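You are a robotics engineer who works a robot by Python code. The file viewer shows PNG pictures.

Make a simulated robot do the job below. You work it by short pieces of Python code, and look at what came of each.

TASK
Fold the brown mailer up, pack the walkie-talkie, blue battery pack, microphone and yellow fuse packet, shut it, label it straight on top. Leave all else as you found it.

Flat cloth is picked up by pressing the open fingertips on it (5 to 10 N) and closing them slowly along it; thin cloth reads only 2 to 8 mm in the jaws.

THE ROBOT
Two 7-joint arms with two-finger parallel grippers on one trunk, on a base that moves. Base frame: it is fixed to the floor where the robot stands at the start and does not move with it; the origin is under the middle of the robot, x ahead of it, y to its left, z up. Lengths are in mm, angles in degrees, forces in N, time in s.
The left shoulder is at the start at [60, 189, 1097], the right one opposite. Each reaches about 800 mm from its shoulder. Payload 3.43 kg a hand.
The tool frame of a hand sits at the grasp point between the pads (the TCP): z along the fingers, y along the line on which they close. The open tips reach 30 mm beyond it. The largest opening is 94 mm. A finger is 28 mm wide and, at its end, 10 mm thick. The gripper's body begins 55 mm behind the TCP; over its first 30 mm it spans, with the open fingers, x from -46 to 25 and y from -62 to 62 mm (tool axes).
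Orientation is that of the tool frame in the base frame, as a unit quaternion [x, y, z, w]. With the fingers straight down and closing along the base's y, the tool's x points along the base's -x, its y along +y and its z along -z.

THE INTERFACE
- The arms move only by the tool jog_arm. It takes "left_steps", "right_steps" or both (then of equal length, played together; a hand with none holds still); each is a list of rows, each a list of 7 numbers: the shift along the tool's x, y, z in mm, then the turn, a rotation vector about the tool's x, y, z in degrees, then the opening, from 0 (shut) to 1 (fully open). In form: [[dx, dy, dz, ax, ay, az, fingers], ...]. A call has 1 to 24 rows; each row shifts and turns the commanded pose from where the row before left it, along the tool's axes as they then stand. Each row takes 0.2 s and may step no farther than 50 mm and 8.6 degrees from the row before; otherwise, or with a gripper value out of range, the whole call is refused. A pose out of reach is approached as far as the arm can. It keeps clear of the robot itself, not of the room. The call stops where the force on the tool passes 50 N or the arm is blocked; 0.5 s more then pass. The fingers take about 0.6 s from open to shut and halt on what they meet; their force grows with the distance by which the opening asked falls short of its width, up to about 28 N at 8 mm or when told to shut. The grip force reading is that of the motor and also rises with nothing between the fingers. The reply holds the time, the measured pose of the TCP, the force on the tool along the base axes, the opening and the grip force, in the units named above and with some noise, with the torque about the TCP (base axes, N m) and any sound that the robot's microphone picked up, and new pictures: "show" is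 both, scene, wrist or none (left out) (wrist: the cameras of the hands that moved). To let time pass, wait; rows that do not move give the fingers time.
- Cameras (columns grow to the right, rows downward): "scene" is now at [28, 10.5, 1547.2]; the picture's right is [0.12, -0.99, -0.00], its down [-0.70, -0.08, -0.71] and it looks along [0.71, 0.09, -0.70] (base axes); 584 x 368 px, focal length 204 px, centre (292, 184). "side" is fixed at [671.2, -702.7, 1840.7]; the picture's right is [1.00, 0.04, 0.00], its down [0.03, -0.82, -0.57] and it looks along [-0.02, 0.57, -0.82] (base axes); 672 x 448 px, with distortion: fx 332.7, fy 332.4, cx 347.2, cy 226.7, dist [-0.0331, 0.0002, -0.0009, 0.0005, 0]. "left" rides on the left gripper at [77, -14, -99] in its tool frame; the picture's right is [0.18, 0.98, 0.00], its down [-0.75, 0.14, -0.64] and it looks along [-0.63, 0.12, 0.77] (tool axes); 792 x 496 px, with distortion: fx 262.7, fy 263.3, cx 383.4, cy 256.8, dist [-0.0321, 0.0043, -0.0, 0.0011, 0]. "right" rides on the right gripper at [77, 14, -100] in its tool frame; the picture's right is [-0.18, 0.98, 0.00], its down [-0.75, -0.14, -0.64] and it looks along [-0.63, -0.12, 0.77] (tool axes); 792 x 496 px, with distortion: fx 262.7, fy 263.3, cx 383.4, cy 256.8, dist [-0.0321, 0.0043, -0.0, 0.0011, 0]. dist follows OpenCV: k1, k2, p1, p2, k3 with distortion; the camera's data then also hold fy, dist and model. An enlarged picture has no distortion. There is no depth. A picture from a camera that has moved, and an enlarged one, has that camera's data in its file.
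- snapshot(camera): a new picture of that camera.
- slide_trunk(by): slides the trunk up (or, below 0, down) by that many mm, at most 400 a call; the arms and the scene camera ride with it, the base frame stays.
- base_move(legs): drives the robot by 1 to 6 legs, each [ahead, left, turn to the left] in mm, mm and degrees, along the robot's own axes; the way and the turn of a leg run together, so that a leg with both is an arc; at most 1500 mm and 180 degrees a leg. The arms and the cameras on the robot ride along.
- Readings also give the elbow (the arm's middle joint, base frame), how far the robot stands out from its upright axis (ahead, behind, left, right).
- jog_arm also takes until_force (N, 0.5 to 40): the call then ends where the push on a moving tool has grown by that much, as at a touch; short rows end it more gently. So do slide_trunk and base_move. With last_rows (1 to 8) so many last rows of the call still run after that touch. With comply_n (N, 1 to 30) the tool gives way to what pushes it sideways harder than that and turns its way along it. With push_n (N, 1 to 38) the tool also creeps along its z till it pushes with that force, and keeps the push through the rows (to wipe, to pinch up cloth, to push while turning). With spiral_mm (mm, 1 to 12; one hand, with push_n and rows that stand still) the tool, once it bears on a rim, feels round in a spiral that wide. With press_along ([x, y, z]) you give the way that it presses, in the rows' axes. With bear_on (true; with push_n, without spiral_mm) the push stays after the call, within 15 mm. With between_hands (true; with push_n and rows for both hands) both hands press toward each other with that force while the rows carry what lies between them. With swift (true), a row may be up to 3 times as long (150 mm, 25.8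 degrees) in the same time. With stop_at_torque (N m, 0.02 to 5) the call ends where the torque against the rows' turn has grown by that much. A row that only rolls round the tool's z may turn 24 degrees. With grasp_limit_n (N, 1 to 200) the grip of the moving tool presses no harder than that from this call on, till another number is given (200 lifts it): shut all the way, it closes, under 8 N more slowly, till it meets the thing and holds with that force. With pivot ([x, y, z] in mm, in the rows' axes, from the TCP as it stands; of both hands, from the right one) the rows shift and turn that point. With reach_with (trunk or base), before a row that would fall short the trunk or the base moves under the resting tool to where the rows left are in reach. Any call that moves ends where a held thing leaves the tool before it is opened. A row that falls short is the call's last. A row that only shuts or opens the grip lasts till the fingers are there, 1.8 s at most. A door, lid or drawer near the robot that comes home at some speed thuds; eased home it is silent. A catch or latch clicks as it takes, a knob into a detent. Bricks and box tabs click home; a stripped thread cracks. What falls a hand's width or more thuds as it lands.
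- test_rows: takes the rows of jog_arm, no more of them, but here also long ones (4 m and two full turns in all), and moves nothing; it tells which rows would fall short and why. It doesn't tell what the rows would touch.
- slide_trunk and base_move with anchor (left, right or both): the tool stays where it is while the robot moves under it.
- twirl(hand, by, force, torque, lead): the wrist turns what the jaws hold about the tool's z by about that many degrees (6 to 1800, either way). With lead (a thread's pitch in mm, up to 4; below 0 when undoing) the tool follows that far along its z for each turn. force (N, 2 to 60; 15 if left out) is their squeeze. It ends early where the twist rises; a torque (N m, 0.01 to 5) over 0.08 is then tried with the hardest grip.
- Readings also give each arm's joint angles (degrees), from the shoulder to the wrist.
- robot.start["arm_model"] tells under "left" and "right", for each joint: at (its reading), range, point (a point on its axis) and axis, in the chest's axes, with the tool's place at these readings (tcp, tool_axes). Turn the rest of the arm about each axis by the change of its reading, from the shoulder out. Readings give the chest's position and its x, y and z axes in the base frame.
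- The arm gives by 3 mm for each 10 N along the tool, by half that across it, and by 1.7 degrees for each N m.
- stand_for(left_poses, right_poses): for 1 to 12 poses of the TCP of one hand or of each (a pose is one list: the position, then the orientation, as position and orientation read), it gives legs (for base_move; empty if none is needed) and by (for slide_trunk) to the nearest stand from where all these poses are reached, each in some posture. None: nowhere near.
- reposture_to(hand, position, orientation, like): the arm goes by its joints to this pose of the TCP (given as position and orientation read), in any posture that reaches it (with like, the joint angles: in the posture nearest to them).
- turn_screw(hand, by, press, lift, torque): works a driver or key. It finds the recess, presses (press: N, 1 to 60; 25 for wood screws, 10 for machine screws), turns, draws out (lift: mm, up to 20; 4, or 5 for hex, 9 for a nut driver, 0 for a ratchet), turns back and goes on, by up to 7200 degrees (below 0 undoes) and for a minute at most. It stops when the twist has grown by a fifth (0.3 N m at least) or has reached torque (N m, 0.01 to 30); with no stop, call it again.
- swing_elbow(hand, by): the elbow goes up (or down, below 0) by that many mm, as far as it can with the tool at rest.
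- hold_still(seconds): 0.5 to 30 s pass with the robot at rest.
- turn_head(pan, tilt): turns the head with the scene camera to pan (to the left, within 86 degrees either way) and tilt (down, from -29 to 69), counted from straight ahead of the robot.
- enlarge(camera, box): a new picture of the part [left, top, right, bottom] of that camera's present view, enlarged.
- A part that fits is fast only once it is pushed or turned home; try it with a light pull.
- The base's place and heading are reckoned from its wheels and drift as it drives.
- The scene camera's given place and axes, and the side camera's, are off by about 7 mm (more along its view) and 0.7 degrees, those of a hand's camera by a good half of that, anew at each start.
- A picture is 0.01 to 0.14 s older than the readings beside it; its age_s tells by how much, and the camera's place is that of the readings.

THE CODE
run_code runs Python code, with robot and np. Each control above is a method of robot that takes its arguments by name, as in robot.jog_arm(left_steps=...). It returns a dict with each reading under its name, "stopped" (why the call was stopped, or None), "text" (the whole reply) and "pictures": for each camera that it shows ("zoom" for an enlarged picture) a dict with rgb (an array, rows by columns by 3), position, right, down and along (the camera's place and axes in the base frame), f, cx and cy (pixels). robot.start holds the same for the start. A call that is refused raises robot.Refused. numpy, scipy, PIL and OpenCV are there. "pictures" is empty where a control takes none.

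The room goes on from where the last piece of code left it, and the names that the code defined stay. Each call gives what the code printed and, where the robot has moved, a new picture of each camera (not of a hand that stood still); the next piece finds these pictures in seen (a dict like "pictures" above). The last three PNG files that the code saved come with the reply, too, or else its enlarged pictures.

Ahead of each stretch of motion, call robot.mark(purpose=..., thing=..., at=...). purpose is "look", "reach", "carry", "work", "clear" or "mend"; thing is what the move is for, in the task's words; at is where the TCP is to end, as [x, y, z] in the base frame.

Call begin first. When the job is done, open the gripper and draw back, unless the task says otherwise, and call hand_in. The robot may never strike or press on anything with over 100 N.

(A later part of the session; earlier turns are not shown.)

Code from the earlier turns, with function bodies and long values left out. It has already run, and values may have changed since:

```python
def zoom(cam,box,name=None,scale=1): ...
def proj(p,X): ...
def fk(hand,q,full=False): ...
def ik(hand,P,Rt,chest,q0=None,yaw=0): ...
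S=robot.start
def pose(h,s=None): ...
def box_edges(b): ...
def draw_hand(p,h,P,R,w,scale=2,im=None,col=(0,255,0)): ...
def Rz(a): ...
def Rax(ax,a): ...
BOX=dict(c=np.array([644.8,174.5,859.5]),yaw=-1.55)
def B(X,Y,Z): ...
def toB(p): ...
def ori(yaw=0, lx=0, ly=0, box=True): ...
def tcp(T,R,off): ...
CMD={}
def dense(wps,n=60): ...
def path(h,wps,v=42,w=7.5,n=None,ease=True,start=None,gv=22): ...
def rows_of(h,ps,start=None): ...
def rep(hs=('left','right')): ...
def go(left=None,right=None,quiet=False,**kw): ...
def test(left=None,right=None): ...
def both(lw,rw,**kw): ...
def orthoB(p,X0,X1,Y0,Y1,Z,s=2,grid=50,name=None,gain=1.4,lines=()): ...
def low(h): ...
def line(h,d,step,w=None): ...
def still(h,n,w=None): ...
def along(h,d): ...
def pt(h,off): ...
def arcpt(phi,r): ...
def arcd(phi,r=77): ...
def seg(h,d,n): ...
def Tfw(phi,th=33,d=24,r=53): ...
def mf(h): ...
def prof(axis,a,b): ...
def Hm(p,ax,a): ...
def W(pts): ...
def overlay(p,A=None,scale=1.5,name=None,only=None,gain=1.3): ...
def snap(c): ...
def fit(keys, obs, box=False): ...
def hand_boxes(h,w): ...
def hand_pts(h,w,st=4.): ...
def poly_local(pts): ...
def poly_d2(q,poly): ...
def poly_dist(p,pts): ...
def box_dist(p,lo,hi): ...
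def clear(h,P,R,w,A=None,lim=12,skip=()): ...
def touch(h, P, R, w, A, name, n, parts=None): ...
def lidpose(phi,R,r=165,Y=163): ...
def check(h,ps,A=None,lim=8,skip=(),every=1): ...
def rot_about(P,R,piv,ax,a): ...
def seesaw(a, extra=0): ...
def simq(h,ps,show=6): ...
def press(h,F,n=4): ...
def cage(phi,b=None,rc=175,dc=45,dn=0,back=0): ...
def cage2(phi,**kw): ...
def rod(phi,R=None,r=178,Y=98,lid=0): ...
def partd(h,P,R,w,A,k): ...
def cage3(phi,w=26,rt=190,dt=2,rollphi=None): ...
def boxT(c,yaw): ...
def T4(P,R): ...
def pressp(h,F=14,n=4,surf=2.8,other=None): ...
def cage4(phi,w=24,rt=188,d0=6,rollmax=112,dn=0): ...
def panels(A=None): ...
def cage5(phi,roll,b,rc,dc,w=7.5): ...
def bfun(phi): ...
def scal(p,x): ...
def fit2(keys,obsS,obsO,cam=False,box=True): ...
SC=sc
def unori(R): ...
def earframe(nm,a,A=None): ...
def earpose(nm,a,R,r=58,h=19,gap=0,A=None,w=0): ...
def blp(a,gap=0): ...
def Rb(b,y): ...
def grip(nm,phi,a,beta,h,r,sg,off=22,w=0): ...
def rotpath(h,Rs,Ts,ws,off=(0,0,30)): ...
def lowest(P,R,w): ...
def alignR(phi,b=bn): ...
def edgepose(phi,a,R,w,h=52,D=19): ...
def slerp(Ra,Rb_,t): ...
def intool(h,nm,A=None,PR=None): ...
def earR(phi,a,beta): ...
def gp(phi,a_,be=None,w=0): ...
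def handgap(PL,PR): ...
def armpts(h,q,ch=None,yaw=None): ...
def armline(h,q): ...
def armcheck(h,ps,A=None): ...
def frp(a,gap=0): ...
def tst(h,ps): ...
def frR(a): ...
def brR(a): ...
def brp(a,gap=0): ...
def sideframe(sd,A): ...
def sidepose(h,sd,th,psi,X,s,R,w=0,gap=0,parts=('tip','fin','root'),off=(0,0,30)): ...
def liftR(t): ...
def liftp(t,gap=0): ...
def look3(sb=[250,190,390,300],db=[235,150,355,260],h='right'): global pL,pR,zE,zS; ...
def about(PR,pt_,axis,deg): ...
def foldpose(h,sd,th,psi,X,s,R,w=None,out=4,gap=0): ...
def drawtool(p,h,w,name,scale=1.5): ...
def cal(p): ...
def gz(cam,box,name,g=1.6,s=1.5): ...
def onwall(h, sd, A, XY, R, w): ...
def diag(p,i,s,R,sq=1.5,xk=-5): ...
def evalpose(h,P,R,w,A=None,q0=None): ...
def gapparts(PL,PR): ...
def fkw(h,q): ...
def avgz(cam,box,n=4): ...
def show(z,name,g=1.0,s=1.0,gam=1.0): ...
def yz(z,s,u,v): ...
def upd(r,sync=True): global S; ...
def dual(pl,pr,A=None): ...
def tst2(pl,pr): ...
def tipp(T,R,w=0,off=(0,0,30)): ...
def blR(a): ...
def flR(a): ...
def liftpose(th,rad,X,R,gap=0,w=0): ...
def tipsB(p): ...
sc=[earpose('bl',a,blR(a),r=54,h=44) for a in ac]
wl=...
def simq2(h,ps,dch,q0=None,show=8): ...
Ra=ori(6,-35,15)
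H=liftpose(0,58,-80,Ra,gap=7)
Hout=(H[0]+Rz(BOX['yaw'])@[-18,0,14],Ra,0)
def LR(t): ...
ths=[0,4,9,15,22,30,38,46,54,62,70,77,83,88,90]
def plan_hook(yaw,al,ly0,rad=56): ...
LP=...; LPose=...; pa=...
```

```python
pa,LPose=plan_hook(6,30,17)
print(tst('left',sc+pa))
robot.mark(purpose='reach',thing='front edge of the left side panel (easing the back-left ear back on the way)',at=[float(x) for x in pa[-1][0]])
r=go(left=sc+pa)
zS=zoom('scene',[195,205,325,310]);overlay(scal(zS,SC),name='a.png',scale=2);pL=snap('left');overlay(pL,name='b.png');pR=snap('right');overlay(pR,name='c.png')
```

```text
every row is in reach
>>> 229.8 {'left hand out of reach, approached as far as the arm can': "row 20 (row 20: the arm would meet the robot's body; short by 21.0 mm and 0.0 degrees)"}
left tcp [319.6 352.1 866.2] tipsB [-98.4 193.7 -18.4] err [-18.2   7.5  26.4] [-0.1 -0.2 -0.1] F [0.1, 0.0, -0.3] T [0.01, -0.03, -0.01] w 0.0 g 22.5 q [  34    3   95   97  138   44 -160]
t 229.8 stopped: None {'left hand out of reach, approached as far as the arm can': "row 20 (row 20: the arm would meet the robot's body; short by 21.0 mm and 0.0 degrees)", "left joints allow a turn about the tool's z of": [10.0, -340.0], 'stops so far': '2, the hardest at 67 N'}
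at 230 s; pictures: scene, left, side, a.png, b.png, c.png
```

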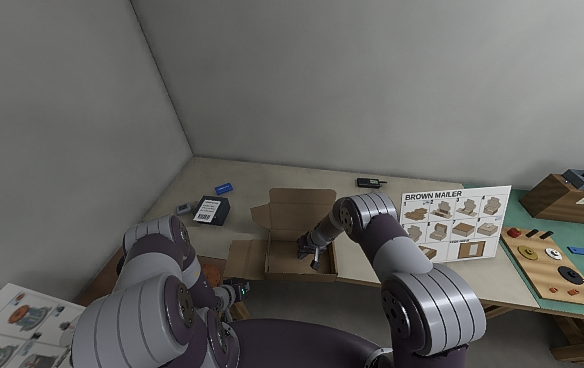

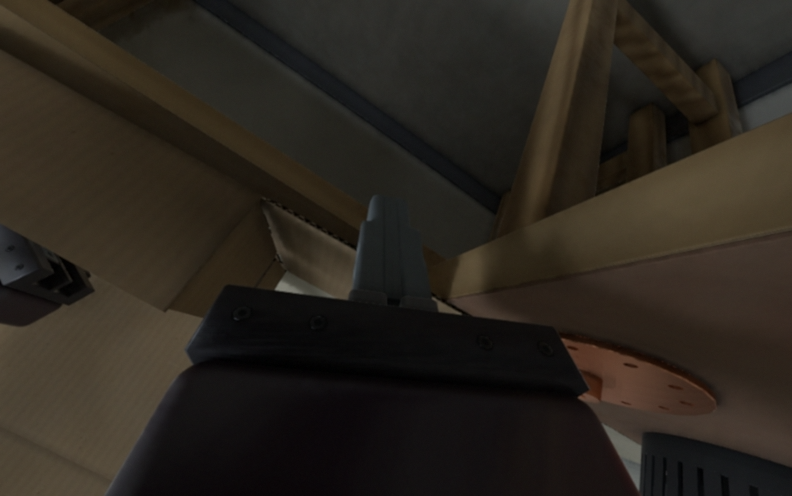

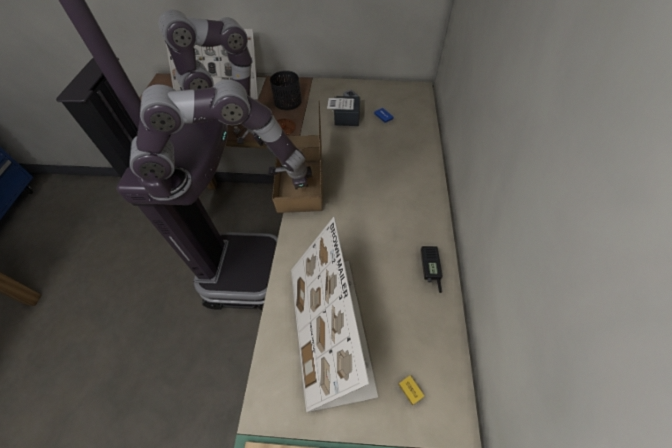

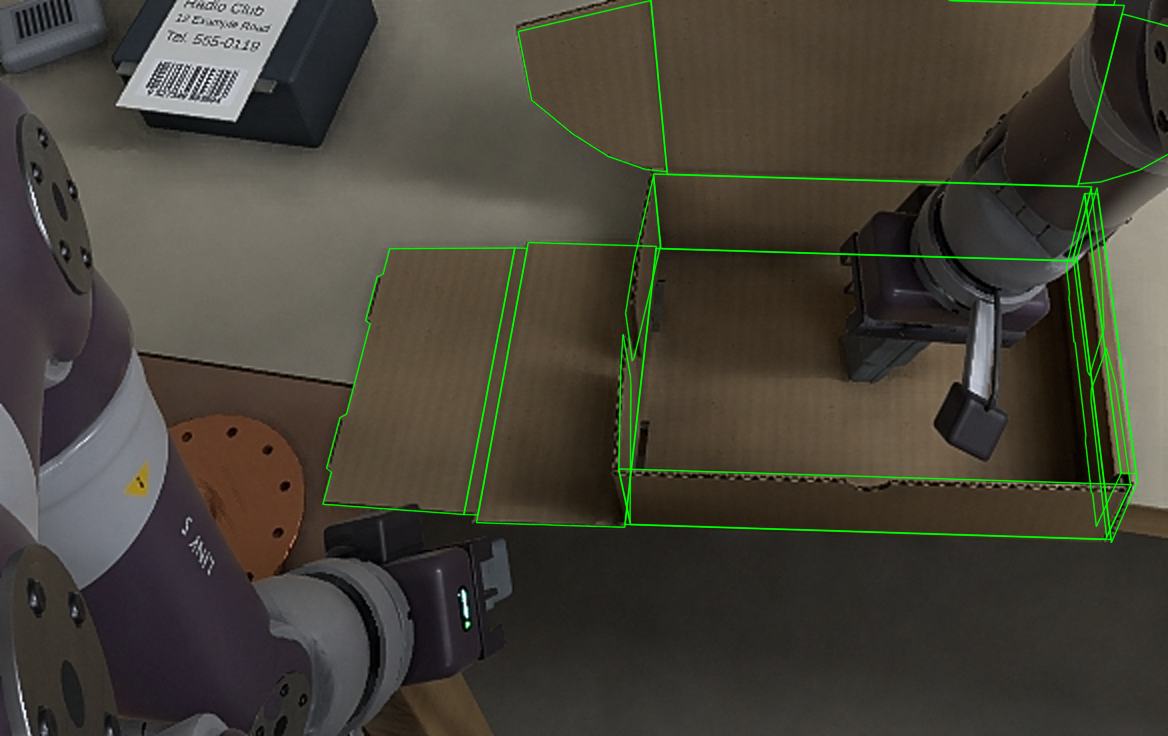

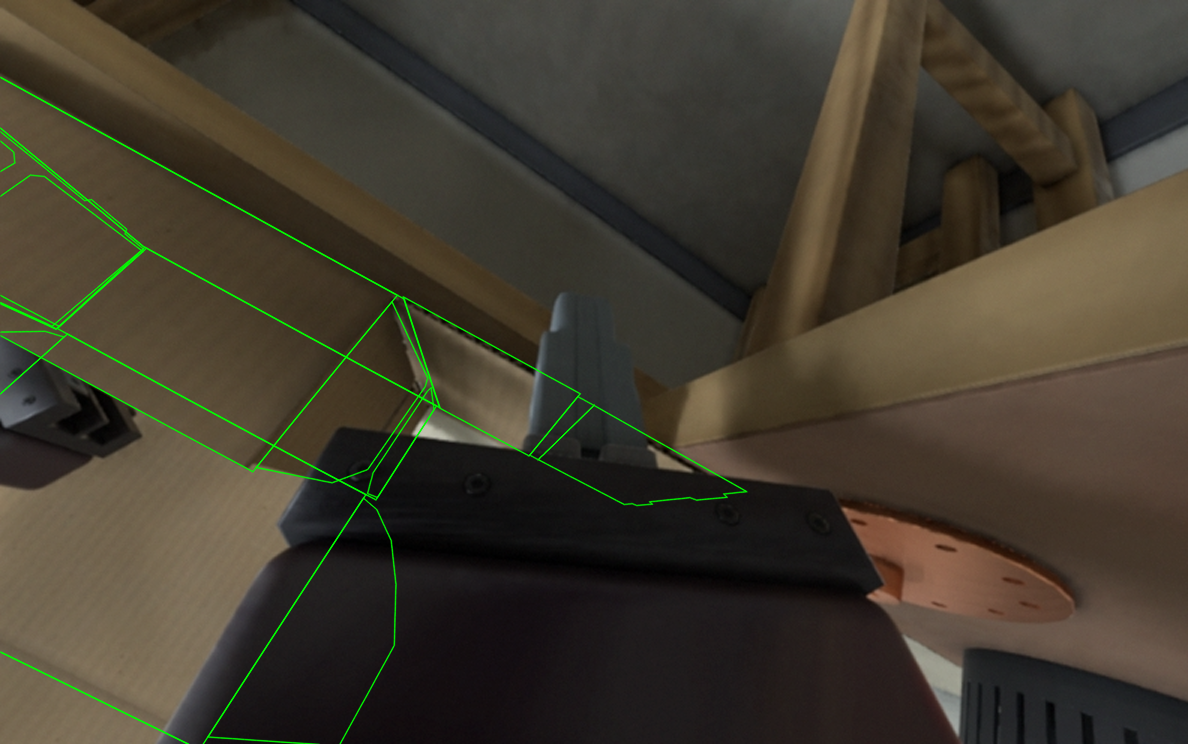

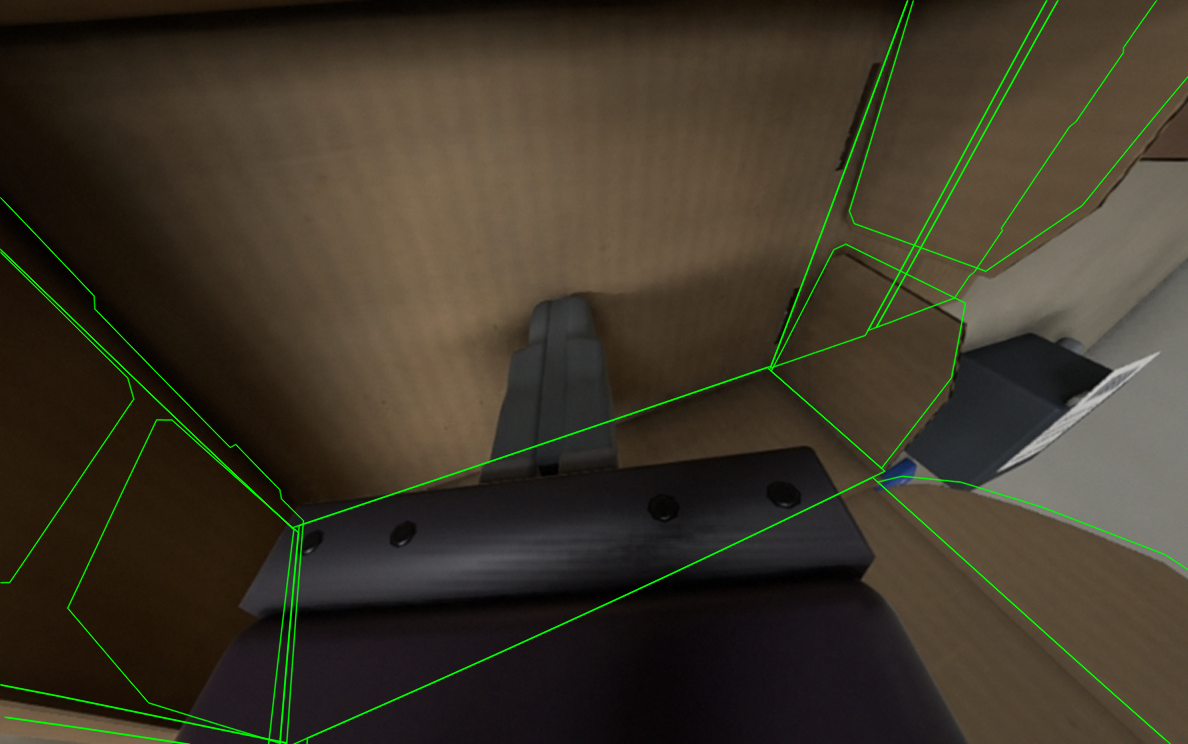

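```python
robot.mark(purpose='reach',thing='front edge of the left side panel (making room for the arm)',at=[float(x) for x in pa[-1][0]])
CMD['left']=pose('left');Rhold=CMD['right']
r=go(right=seg('right',[0,0,9.5],2));rep(('left',))
r=robot.base_move(legs=[[-60,0,0]],anchor='both');upd(r);rep();print(S['robot x, y, heading'],S['chest position'])
zS=zoom('scene',[195,190,325,295]);overlay(scal(zS,SC),name='a.png',scale=2);pL=snap('left');overlay(pL,name='b.png');pR=snap('right');overlay(pR,name='c.png')
```

```text
right tcp [464.1 151.7 896. ] tipsB [12.9 -0.7  8.3] err [-1.   0.4 -0.7] [-0.4  0.3  0.2] F [0.8, 0.0, -0.4] T [-0.02, 0.0, 0.0] w 0.0 g 21.6 q [-20  31  51  77  59  24 -48]
t 230.5 stopped: None {"right joints allow a turn about the tool's z of": [240.0, -150.0], 'stops so far': '2, the hardest at 67 N'}
left tcp [320.2 352.5 866.9] tipsB [-97.8 194.  -17.7] err [0.6 0.4 0.7] [ 0.   0.1 -0.1] F [0.2, -1.3, -0.3] T [0.01, -0.02, -0.03] w 0.0 g 22.0 q [  34    3   95   97  138   44 -160]
t 230.5 stopped: None {"right joints allow a turn about the tool's z of": [240.0, -150.0], 'stops so far': '2, the hardest at 67 N'}
left tcp [319.9 352.5 865.8] tipsB [-98.1 194.1 -18.8] err [0. 0. 0.] [0. 0. 0.] F [0.4, -0.1, -0.2] T [-0.01, 0.0, 0.01] w 0.0 g 22.2 q [  23    7   89   90  141   39 -150]
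right tcp [462.1 152.1 896.6] tipsB [11.  -0.1  8.9] err [0. 0. 0.] [0. 0. 0.] F [-0.5, 0.3, -0.9] T [-0.02, -0.02, 0.0] w 0.0 g 21.6 q [-17  44  38  70  46  29 -36]
t 232.2 stopped: None {'stops so far': '2, the hardest at 67 N'}
[-12.6, 137.4, 0.0] [-12.4, 138.3, 1202.3]
at 232 s; pictures: scene, right, side, a.png, b.png, c.png
```

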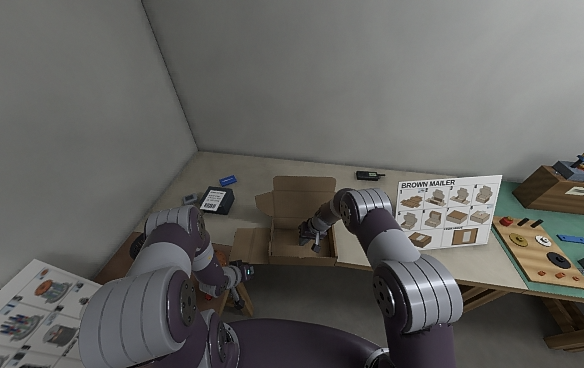

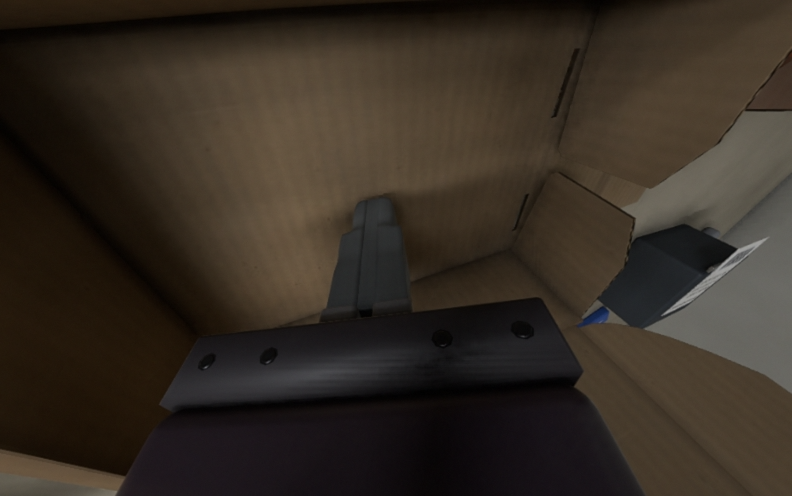

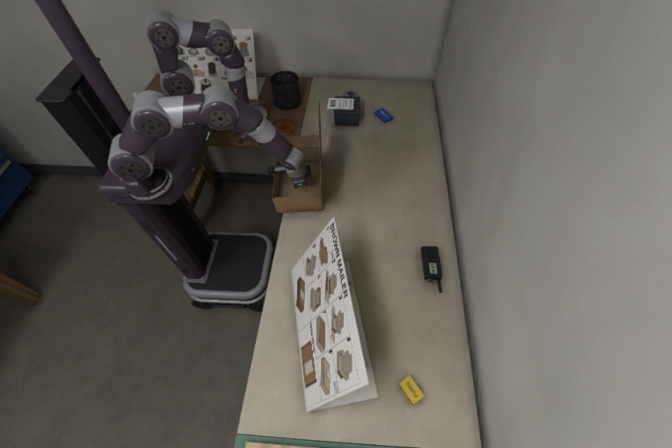

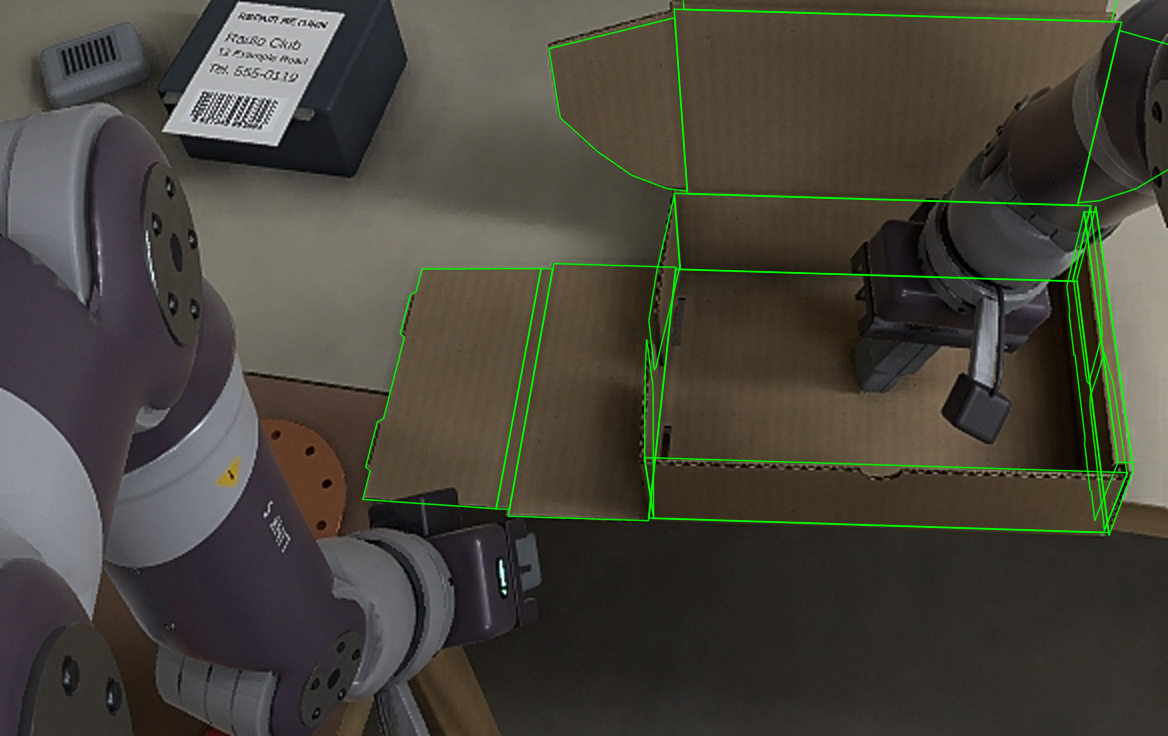

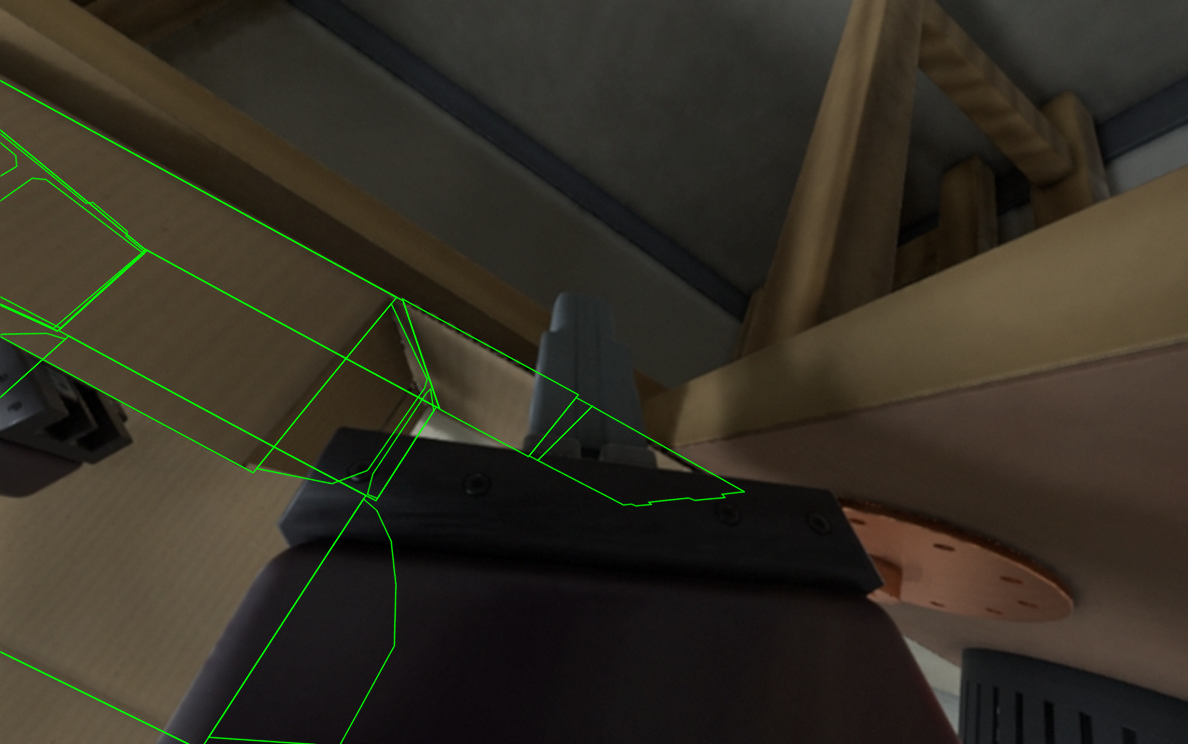

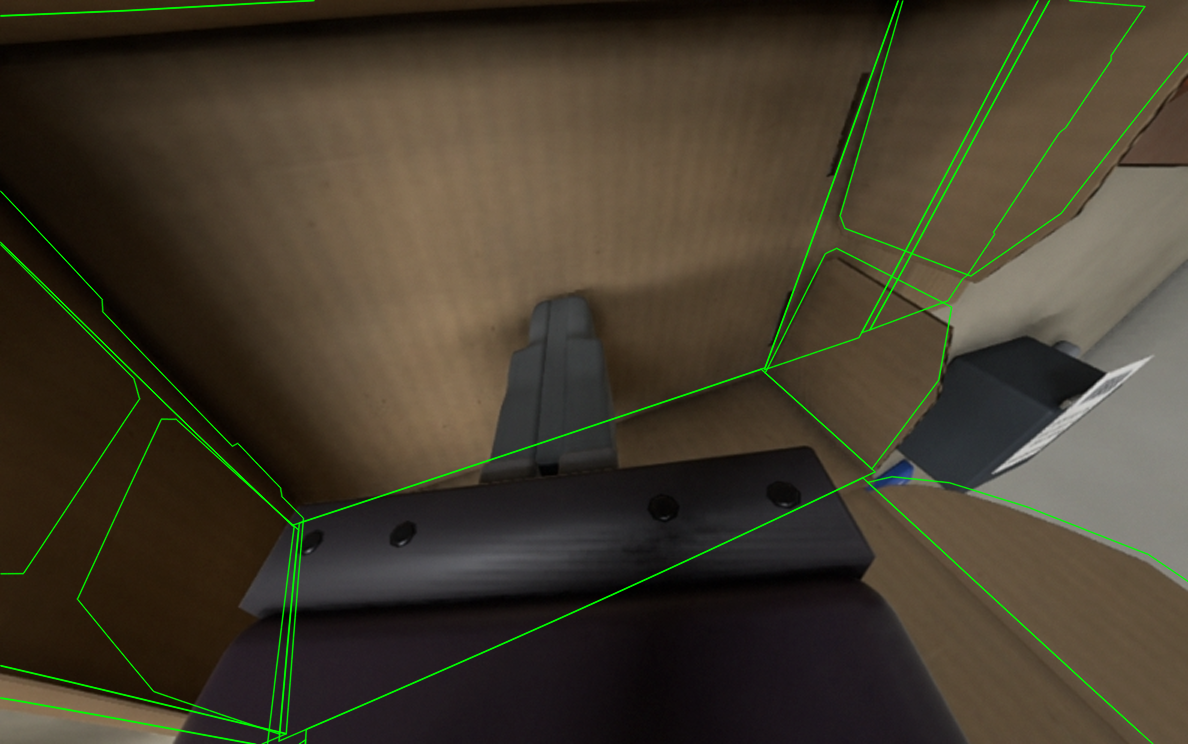

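```python
Ra=ori(6,-35,15)
H=liftpose(0,58,-78,Ra,gap=7)
def LR(t): return ori(np.interp(t,[0,60,90],[6,6,0]),np.interp(t,[0,30,54,70,90],[-35,-33,-31,-23,-8]),np.interp(t,[0,4,15,30,46,70,90],[15,16,22,32,41,46,42]))
def LPose(t): return liftpose(t,np.interp(t,[0,38,54,70,90],[58,62,78,102,124]),np.interp(t,[0,22,38,54,70,90],[-78,-77,-74,-69,-58,-44]),LR(t))
pa=path('left',[(H[0]+Rz(BOX['yaw'])@[-6,0,5],Ra,0),H],v=12,w=3)
th1=[0,3,7,12,17,22,27];LP=[LPose(t) for t in th1]
check('left',pa,lim=15);check('left',LP,[{'sl':t} for t in th1],lim=15);simq('left',pa+LP,4);print(tst('left',pa+LP))
pr=[(CMD['right'][0]-[0,0,d],CMD['right'][1],0) for d in(3,6.5,9.5,11)]
robot.mark(purpose='work',thing='left side panel: lift it',at=[float(x) for x in LP[-1][0]])
r=go(left=pa+LP+[LP[-1]],right=pr)
zS=zoom('scene',[195,190,325,295]);overlay(scal(zS,SC),{'sl':27},name='a.png',scale=2);pL=snap('left');overlay(pL,{'sl':27},name='b.png');pR=snap('right');overlay(pR,{'sl':27},name='c.png')
```

```text
left 5 rows; near: {'sl': (3.3, 'fin-', 4), 'pl': (12.1, 'fin+', 4), 'il': (13.8, 'fin+', 4)}
left 7 rows; near: {'sl': (-1.0, 'fin-', 4), 'pl': (-0.6, 'fin-', 6), 'il': (1.9, 'fin-', 6)}
    0 [  21    8   90   88  144   40 -150    0]
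    4 [  17   14   94   80  153   44 -155    0]
    7 [  21   12   91   84  146   44 -151    0]
    11 [  32   15   81   90  121   46 -134    0]
    max step [3.4 2.2 2.9 3.  6.5 2.3 4.6] max err 0.0
every row is in reach
left tcp [338.9 361.5 884.5] tipsB [-77.  196.5   2.8] err [-0.9  0.2 -0. ] [0.2 0.3 0.2] F [-1.4, 0.5, -2.0] T [-0.03, 0.04, -0.01] w 0.0 g 21.9 q [  32   18   77   93  122   47 -137]
right tcp [465.2 152.7 893.4] tipsB [14.2  0.3  5.8] err [3.1 0.6 7.8] [ 0.2 -0.2 -0.1] F [0.1, 0.6, 16.8] T [0.02, 0.2, -0.03] w 0.0 g 21.9 q [-17  44  38  69  46  29 -37]
t 235.0 stopped: None {"left joints allow a turn about the tool's z of": [40.0, -320.0], "right joints allow a turn about the tool's z of": [220.0, -150.0], 'stops so far': '2, the hardest at 67 N'}
at 235 s; pictures: scene, right, left, side, a.png, b.png, c.png
```

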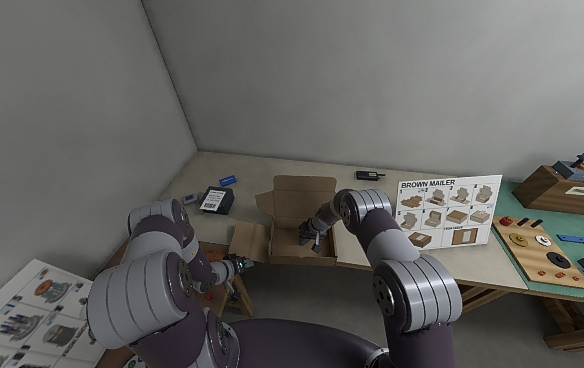

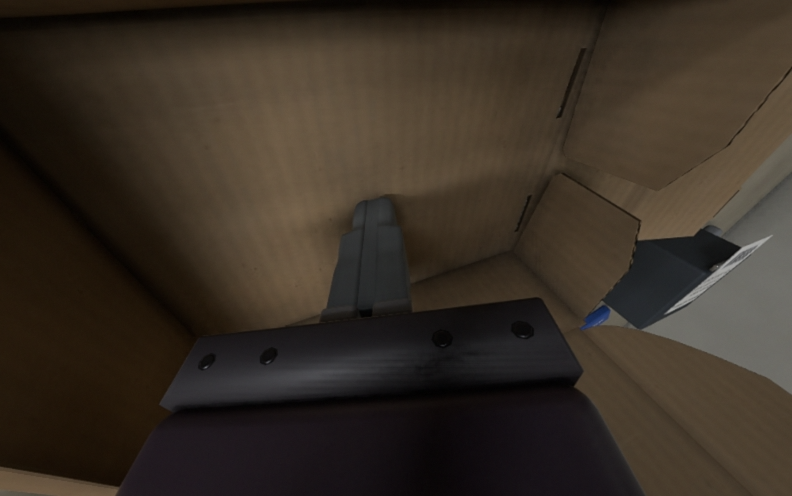

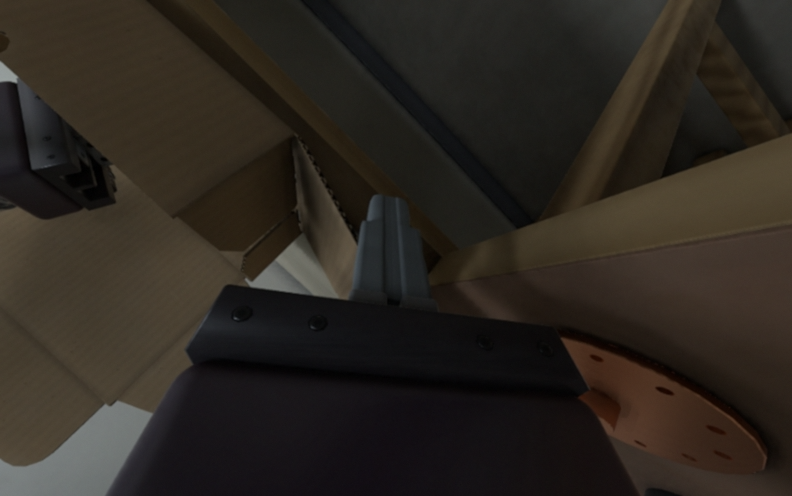

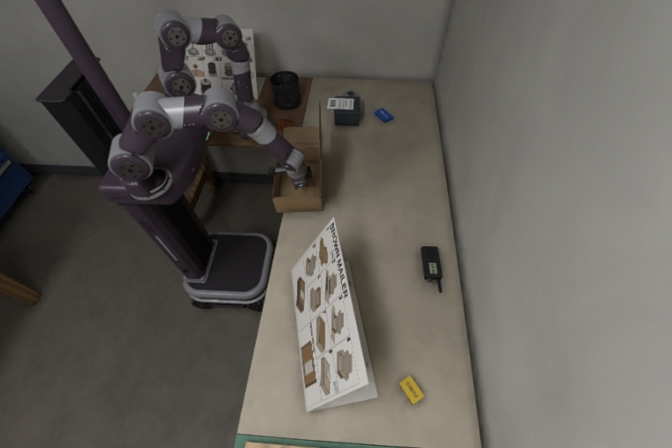

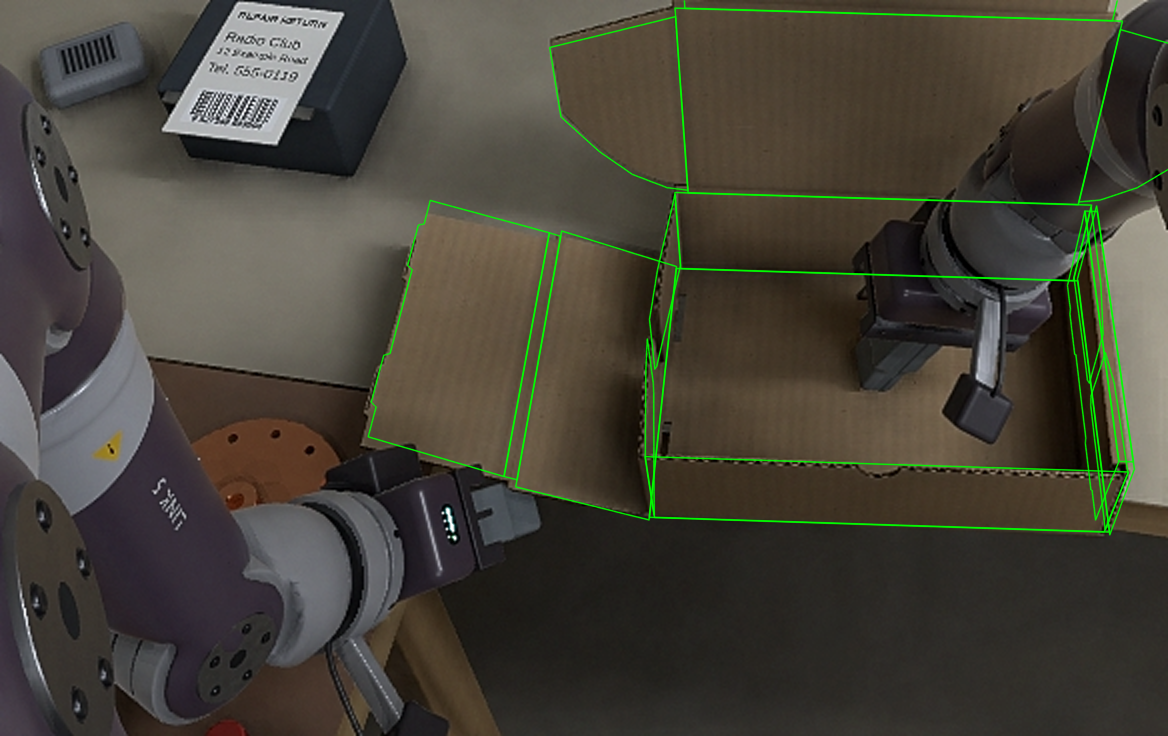

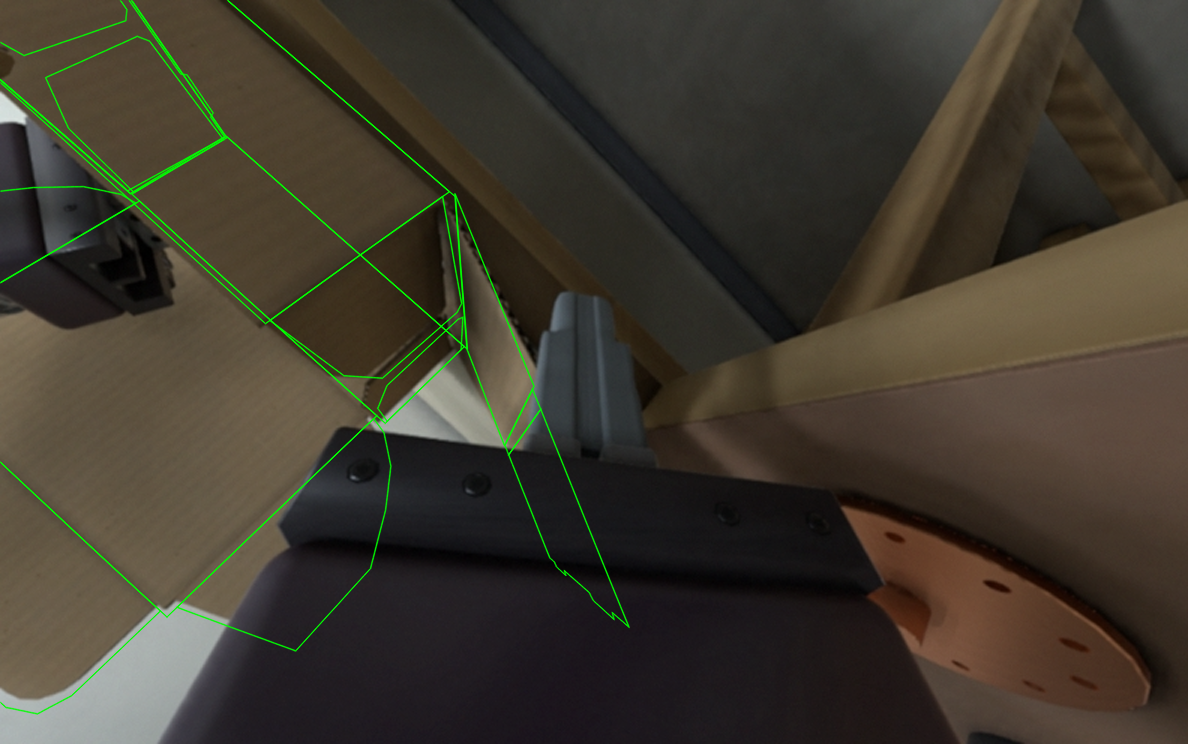

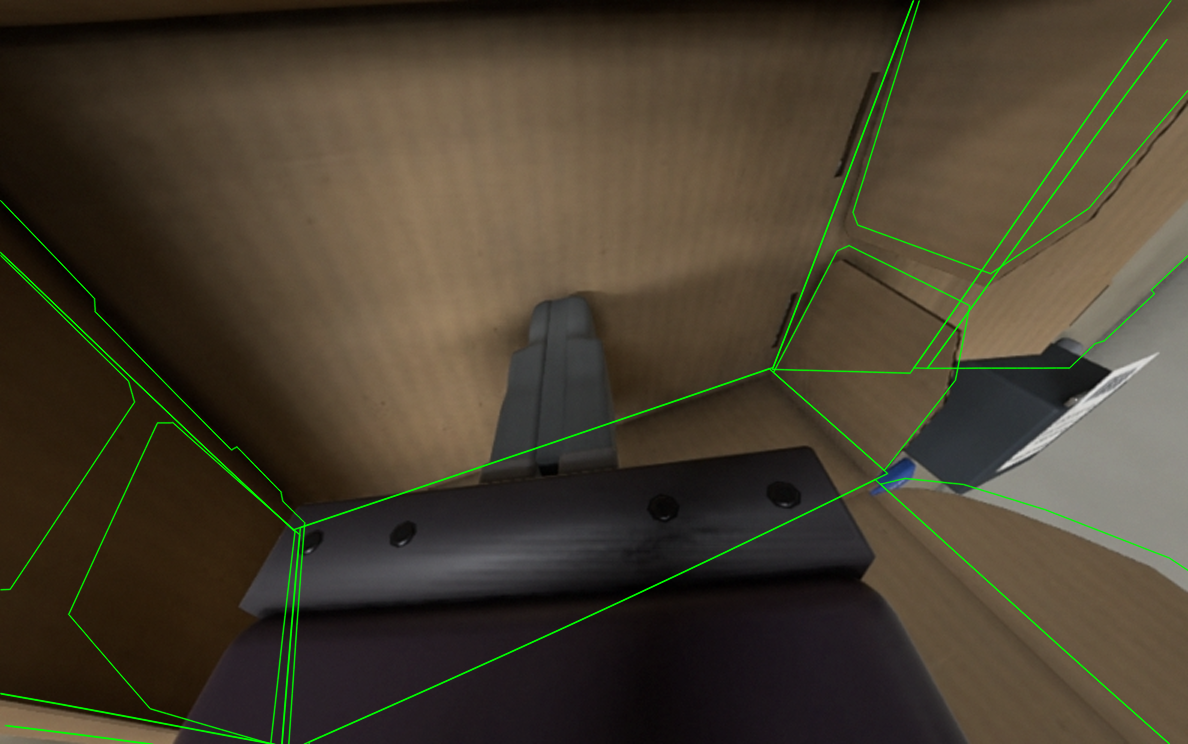

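```python
th2=[31,36,41,46,51,56,61];LP=[LPose(t) for t in th2];print(tst('left',LP));simq('left',LP,3)
robot.mark(purpose='work',thing='left side panel: lift it',at=[float(x) for x in LP[-1][0]])
r=go(left=LP,until_force=5);rep(('right',))
zS=zoom('scene',[195,190,325,295]);overlay(scal(zS,SC),{'sl':58},name='a.png',scale=2);pL=snap('left');overlay(pL,{'sl':58},name='b.png');pR=snap('right');overlay(pR,{'sl':58},name='c.png')
```

```text
every row is in reach
    0 [  34   19   75   93  118   48 -133    0]
    3 [  37   20   68   97  105   51 -121    0]
    6 [  36   18   60  101   96   50 -109    0]
    max step [1.2 1.  3.8 1.6 5.  1.3 5.8] max err 0.0
>>> 238.0 {'stopped in row 7 (left hand)': "the force on the tool changed by as much as was asked; the commanded pose now lies on the row's line, as far along as the tool got"}
left tcp [348.5 358.8 936.8] tipsB [-69.  187.7  58. ] err [0. 0. 0.] [0. 0. 0.] F [-0.3, 4.8, 3.4] T [0.0, -0.02, 0.04] w 0.0 g 21.6 q [  37   18   65  100  100   51 -115]
t 238.0 stopped: stopped in row 7 (left hand): the force on the tool changed by as much as was asked; the commanded pose now lies on the row's line, as far along as the tool got {"left joints allow a turn about the tool's z of": [70.0, -300.0], 'stops so far': '2, the hardest at 67 N', 'stopped in row 7 (left hand)': "the force on the tool changed by as much as was asked; the commanded pose now lies on the row's line, as far along as the tool got"}
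right tcp [466.4 153.6 892.4] tipsB [15.6  1.   4.8] err [4.3 1.5 6.8] [ 0.2 -0.3 -0.2] F [-0.8, -0.8, 3.8] T [-0.03, 0.06, 0.0] w 0.0 g 21.7 q [-17  44  38  69  46  29 -36]
t 238.0 stopped: stopped in row 7 (left hand): the force on the tool changed by as much as was asked; the commanded pose now lies on the row's line, as far along as the tool got {"left joints allow a turn about the tool's z of": [70.0, -300.0], 'stops so far': '2, the hardest at 67 N', 'stopped in row 7 (left hand)': "the force on the tool changed by as much as was asked; the commanded pose now lies on the row's line, as far along as the tool got"}
at 238 s; pictures: scene, left, side, a.png, b.png, c.png
```

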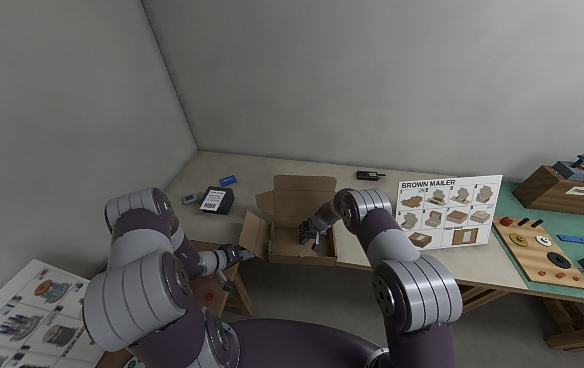

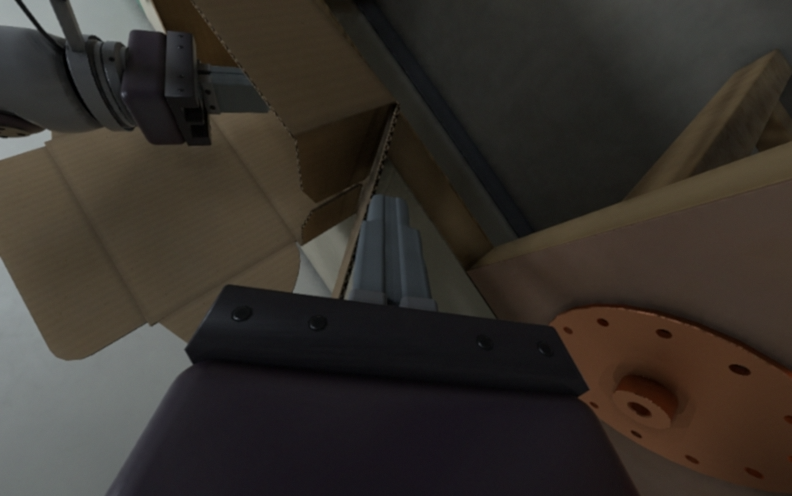

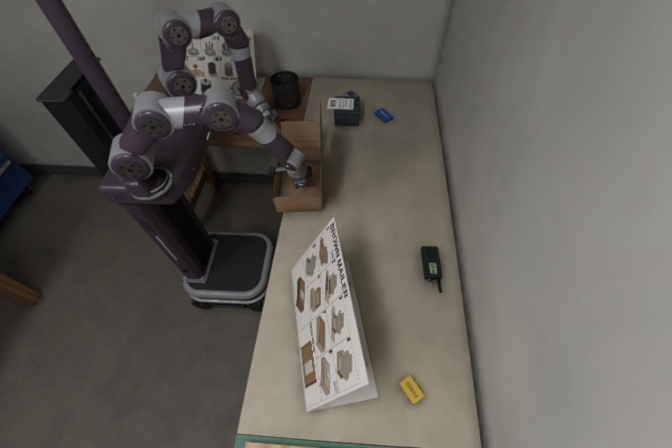

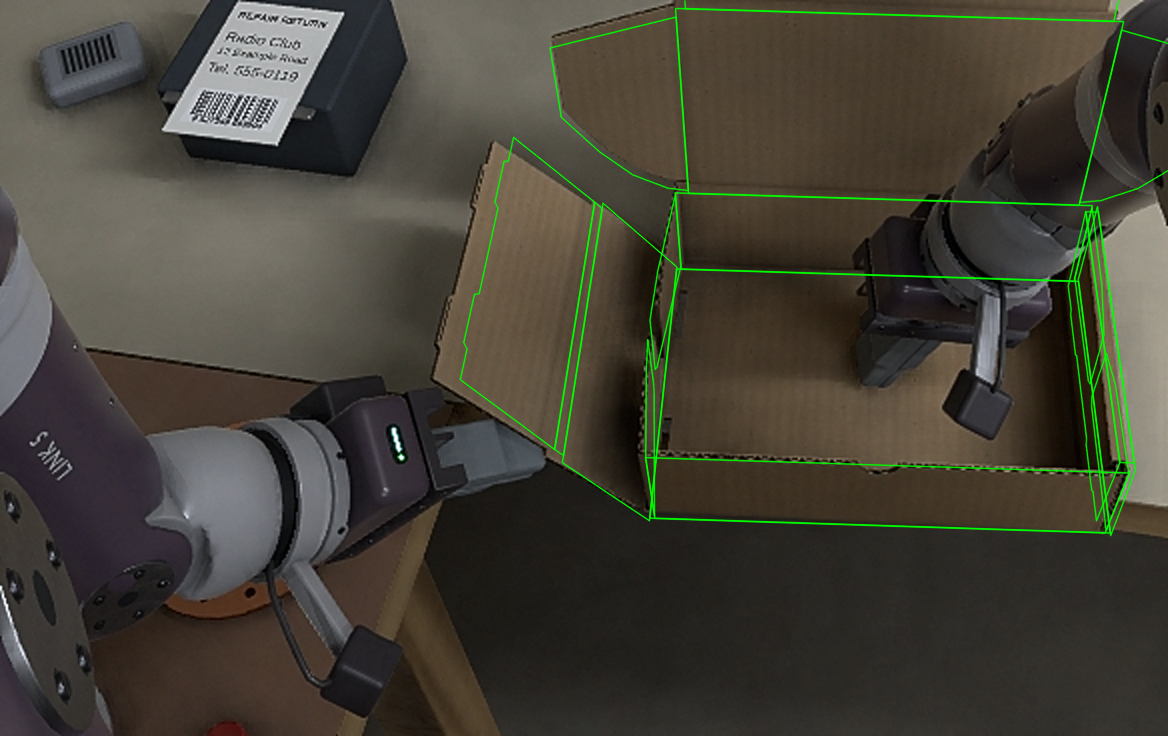

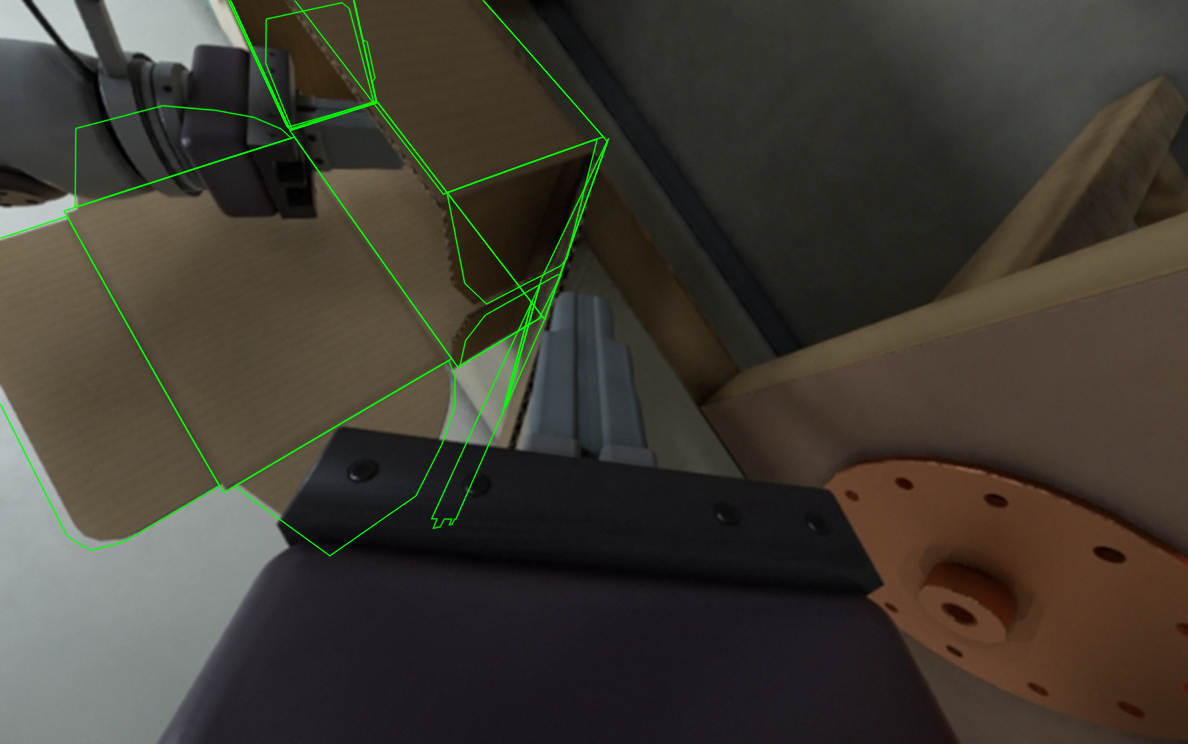

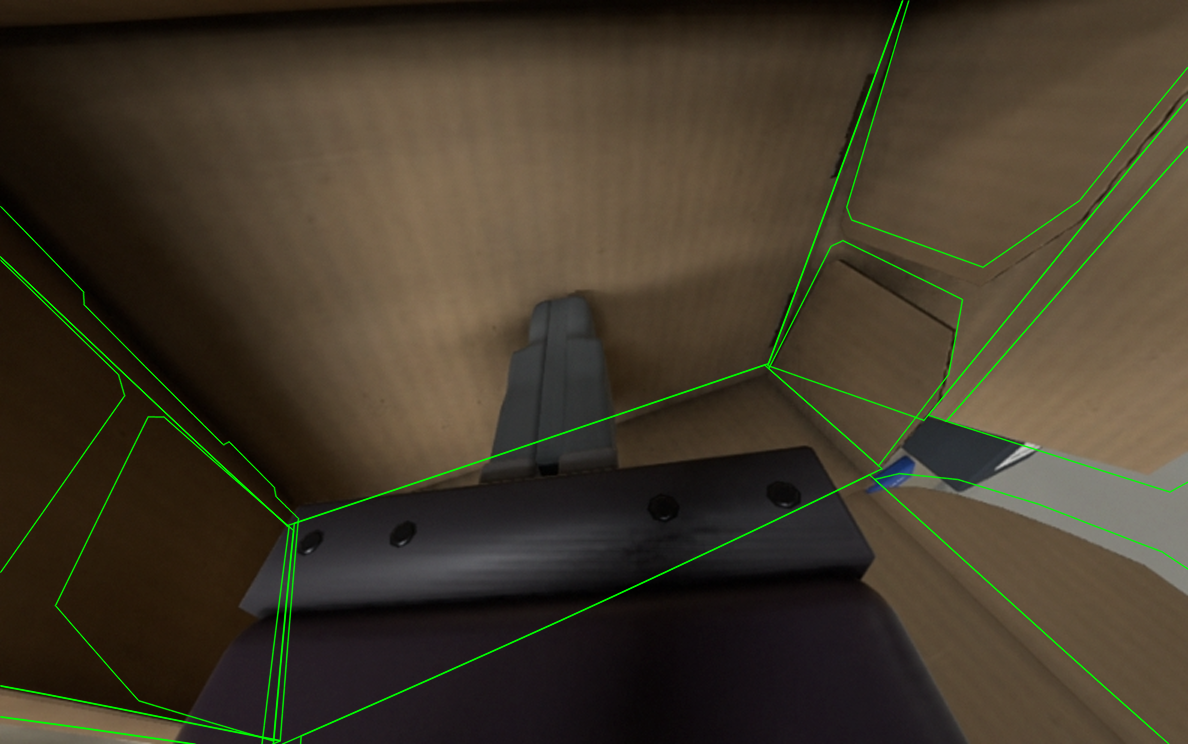

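```python
CMD['right']=pose('right')
robot.mark(purpose='work',thing='floor of the brown mailer: hold it down',at=[float(x) for x in CMD['right'][0]])
pr=seg('right',[0,0,-6],2);r=go(right=pr+[pr[-1]]*2);rep(('left',))
z1=avgz('left',[330,130,460,330],2);show(z1,'a.png',1.6,1.5,0.9)
zS=zoom('scene',[228,232,278,272]);show(zS,'b.png',1.5,2)
```

```text
right tcp [466.7 153.  893. ] tipsB [15.8  0.5  5.4] err [ 0.3 -0.6  6.6] [0.2 0.  0. ] F [-2.4, 1.9, 15.5] T [0.11, 0.23, -0.03] w 0.0 g 22.3 q [-17  44  38  68  46  30 -37]
t 238.9 stopped: None {'left_mean force': [1.35, 3.62, 3.16], 'right_mean force': [-2.28, 2.23, 14.65], "right joints allow a turn about the tool's z of": [220.0, -150.0], 'stops so far': '2, the hardest at 67 N'}
left tcp [348.2 358.7 936.8] tipsB [-69.3 187.6  58. ] err [-0.3 -0.1  0. ] [ 0.  -0.2  0.1] F [1.5, 4.1, 2.2] T [-0.07, -0.04, 0.06] w 0.0 g 22.1 q [  37   18   65   99  101   51 -115]
t 238.9 stopped: None {'left_mean force': [1.35, 3.62, 3.16], 'right_mean force': [-2.28, 2.23, 14.65], "right joints allow a turn about the tool's z of": [220.0, -150.0], 'stops so far': '2, the hardest at 67 N'}
at 239 s; pictures: scene, side, a.png, b.png
```

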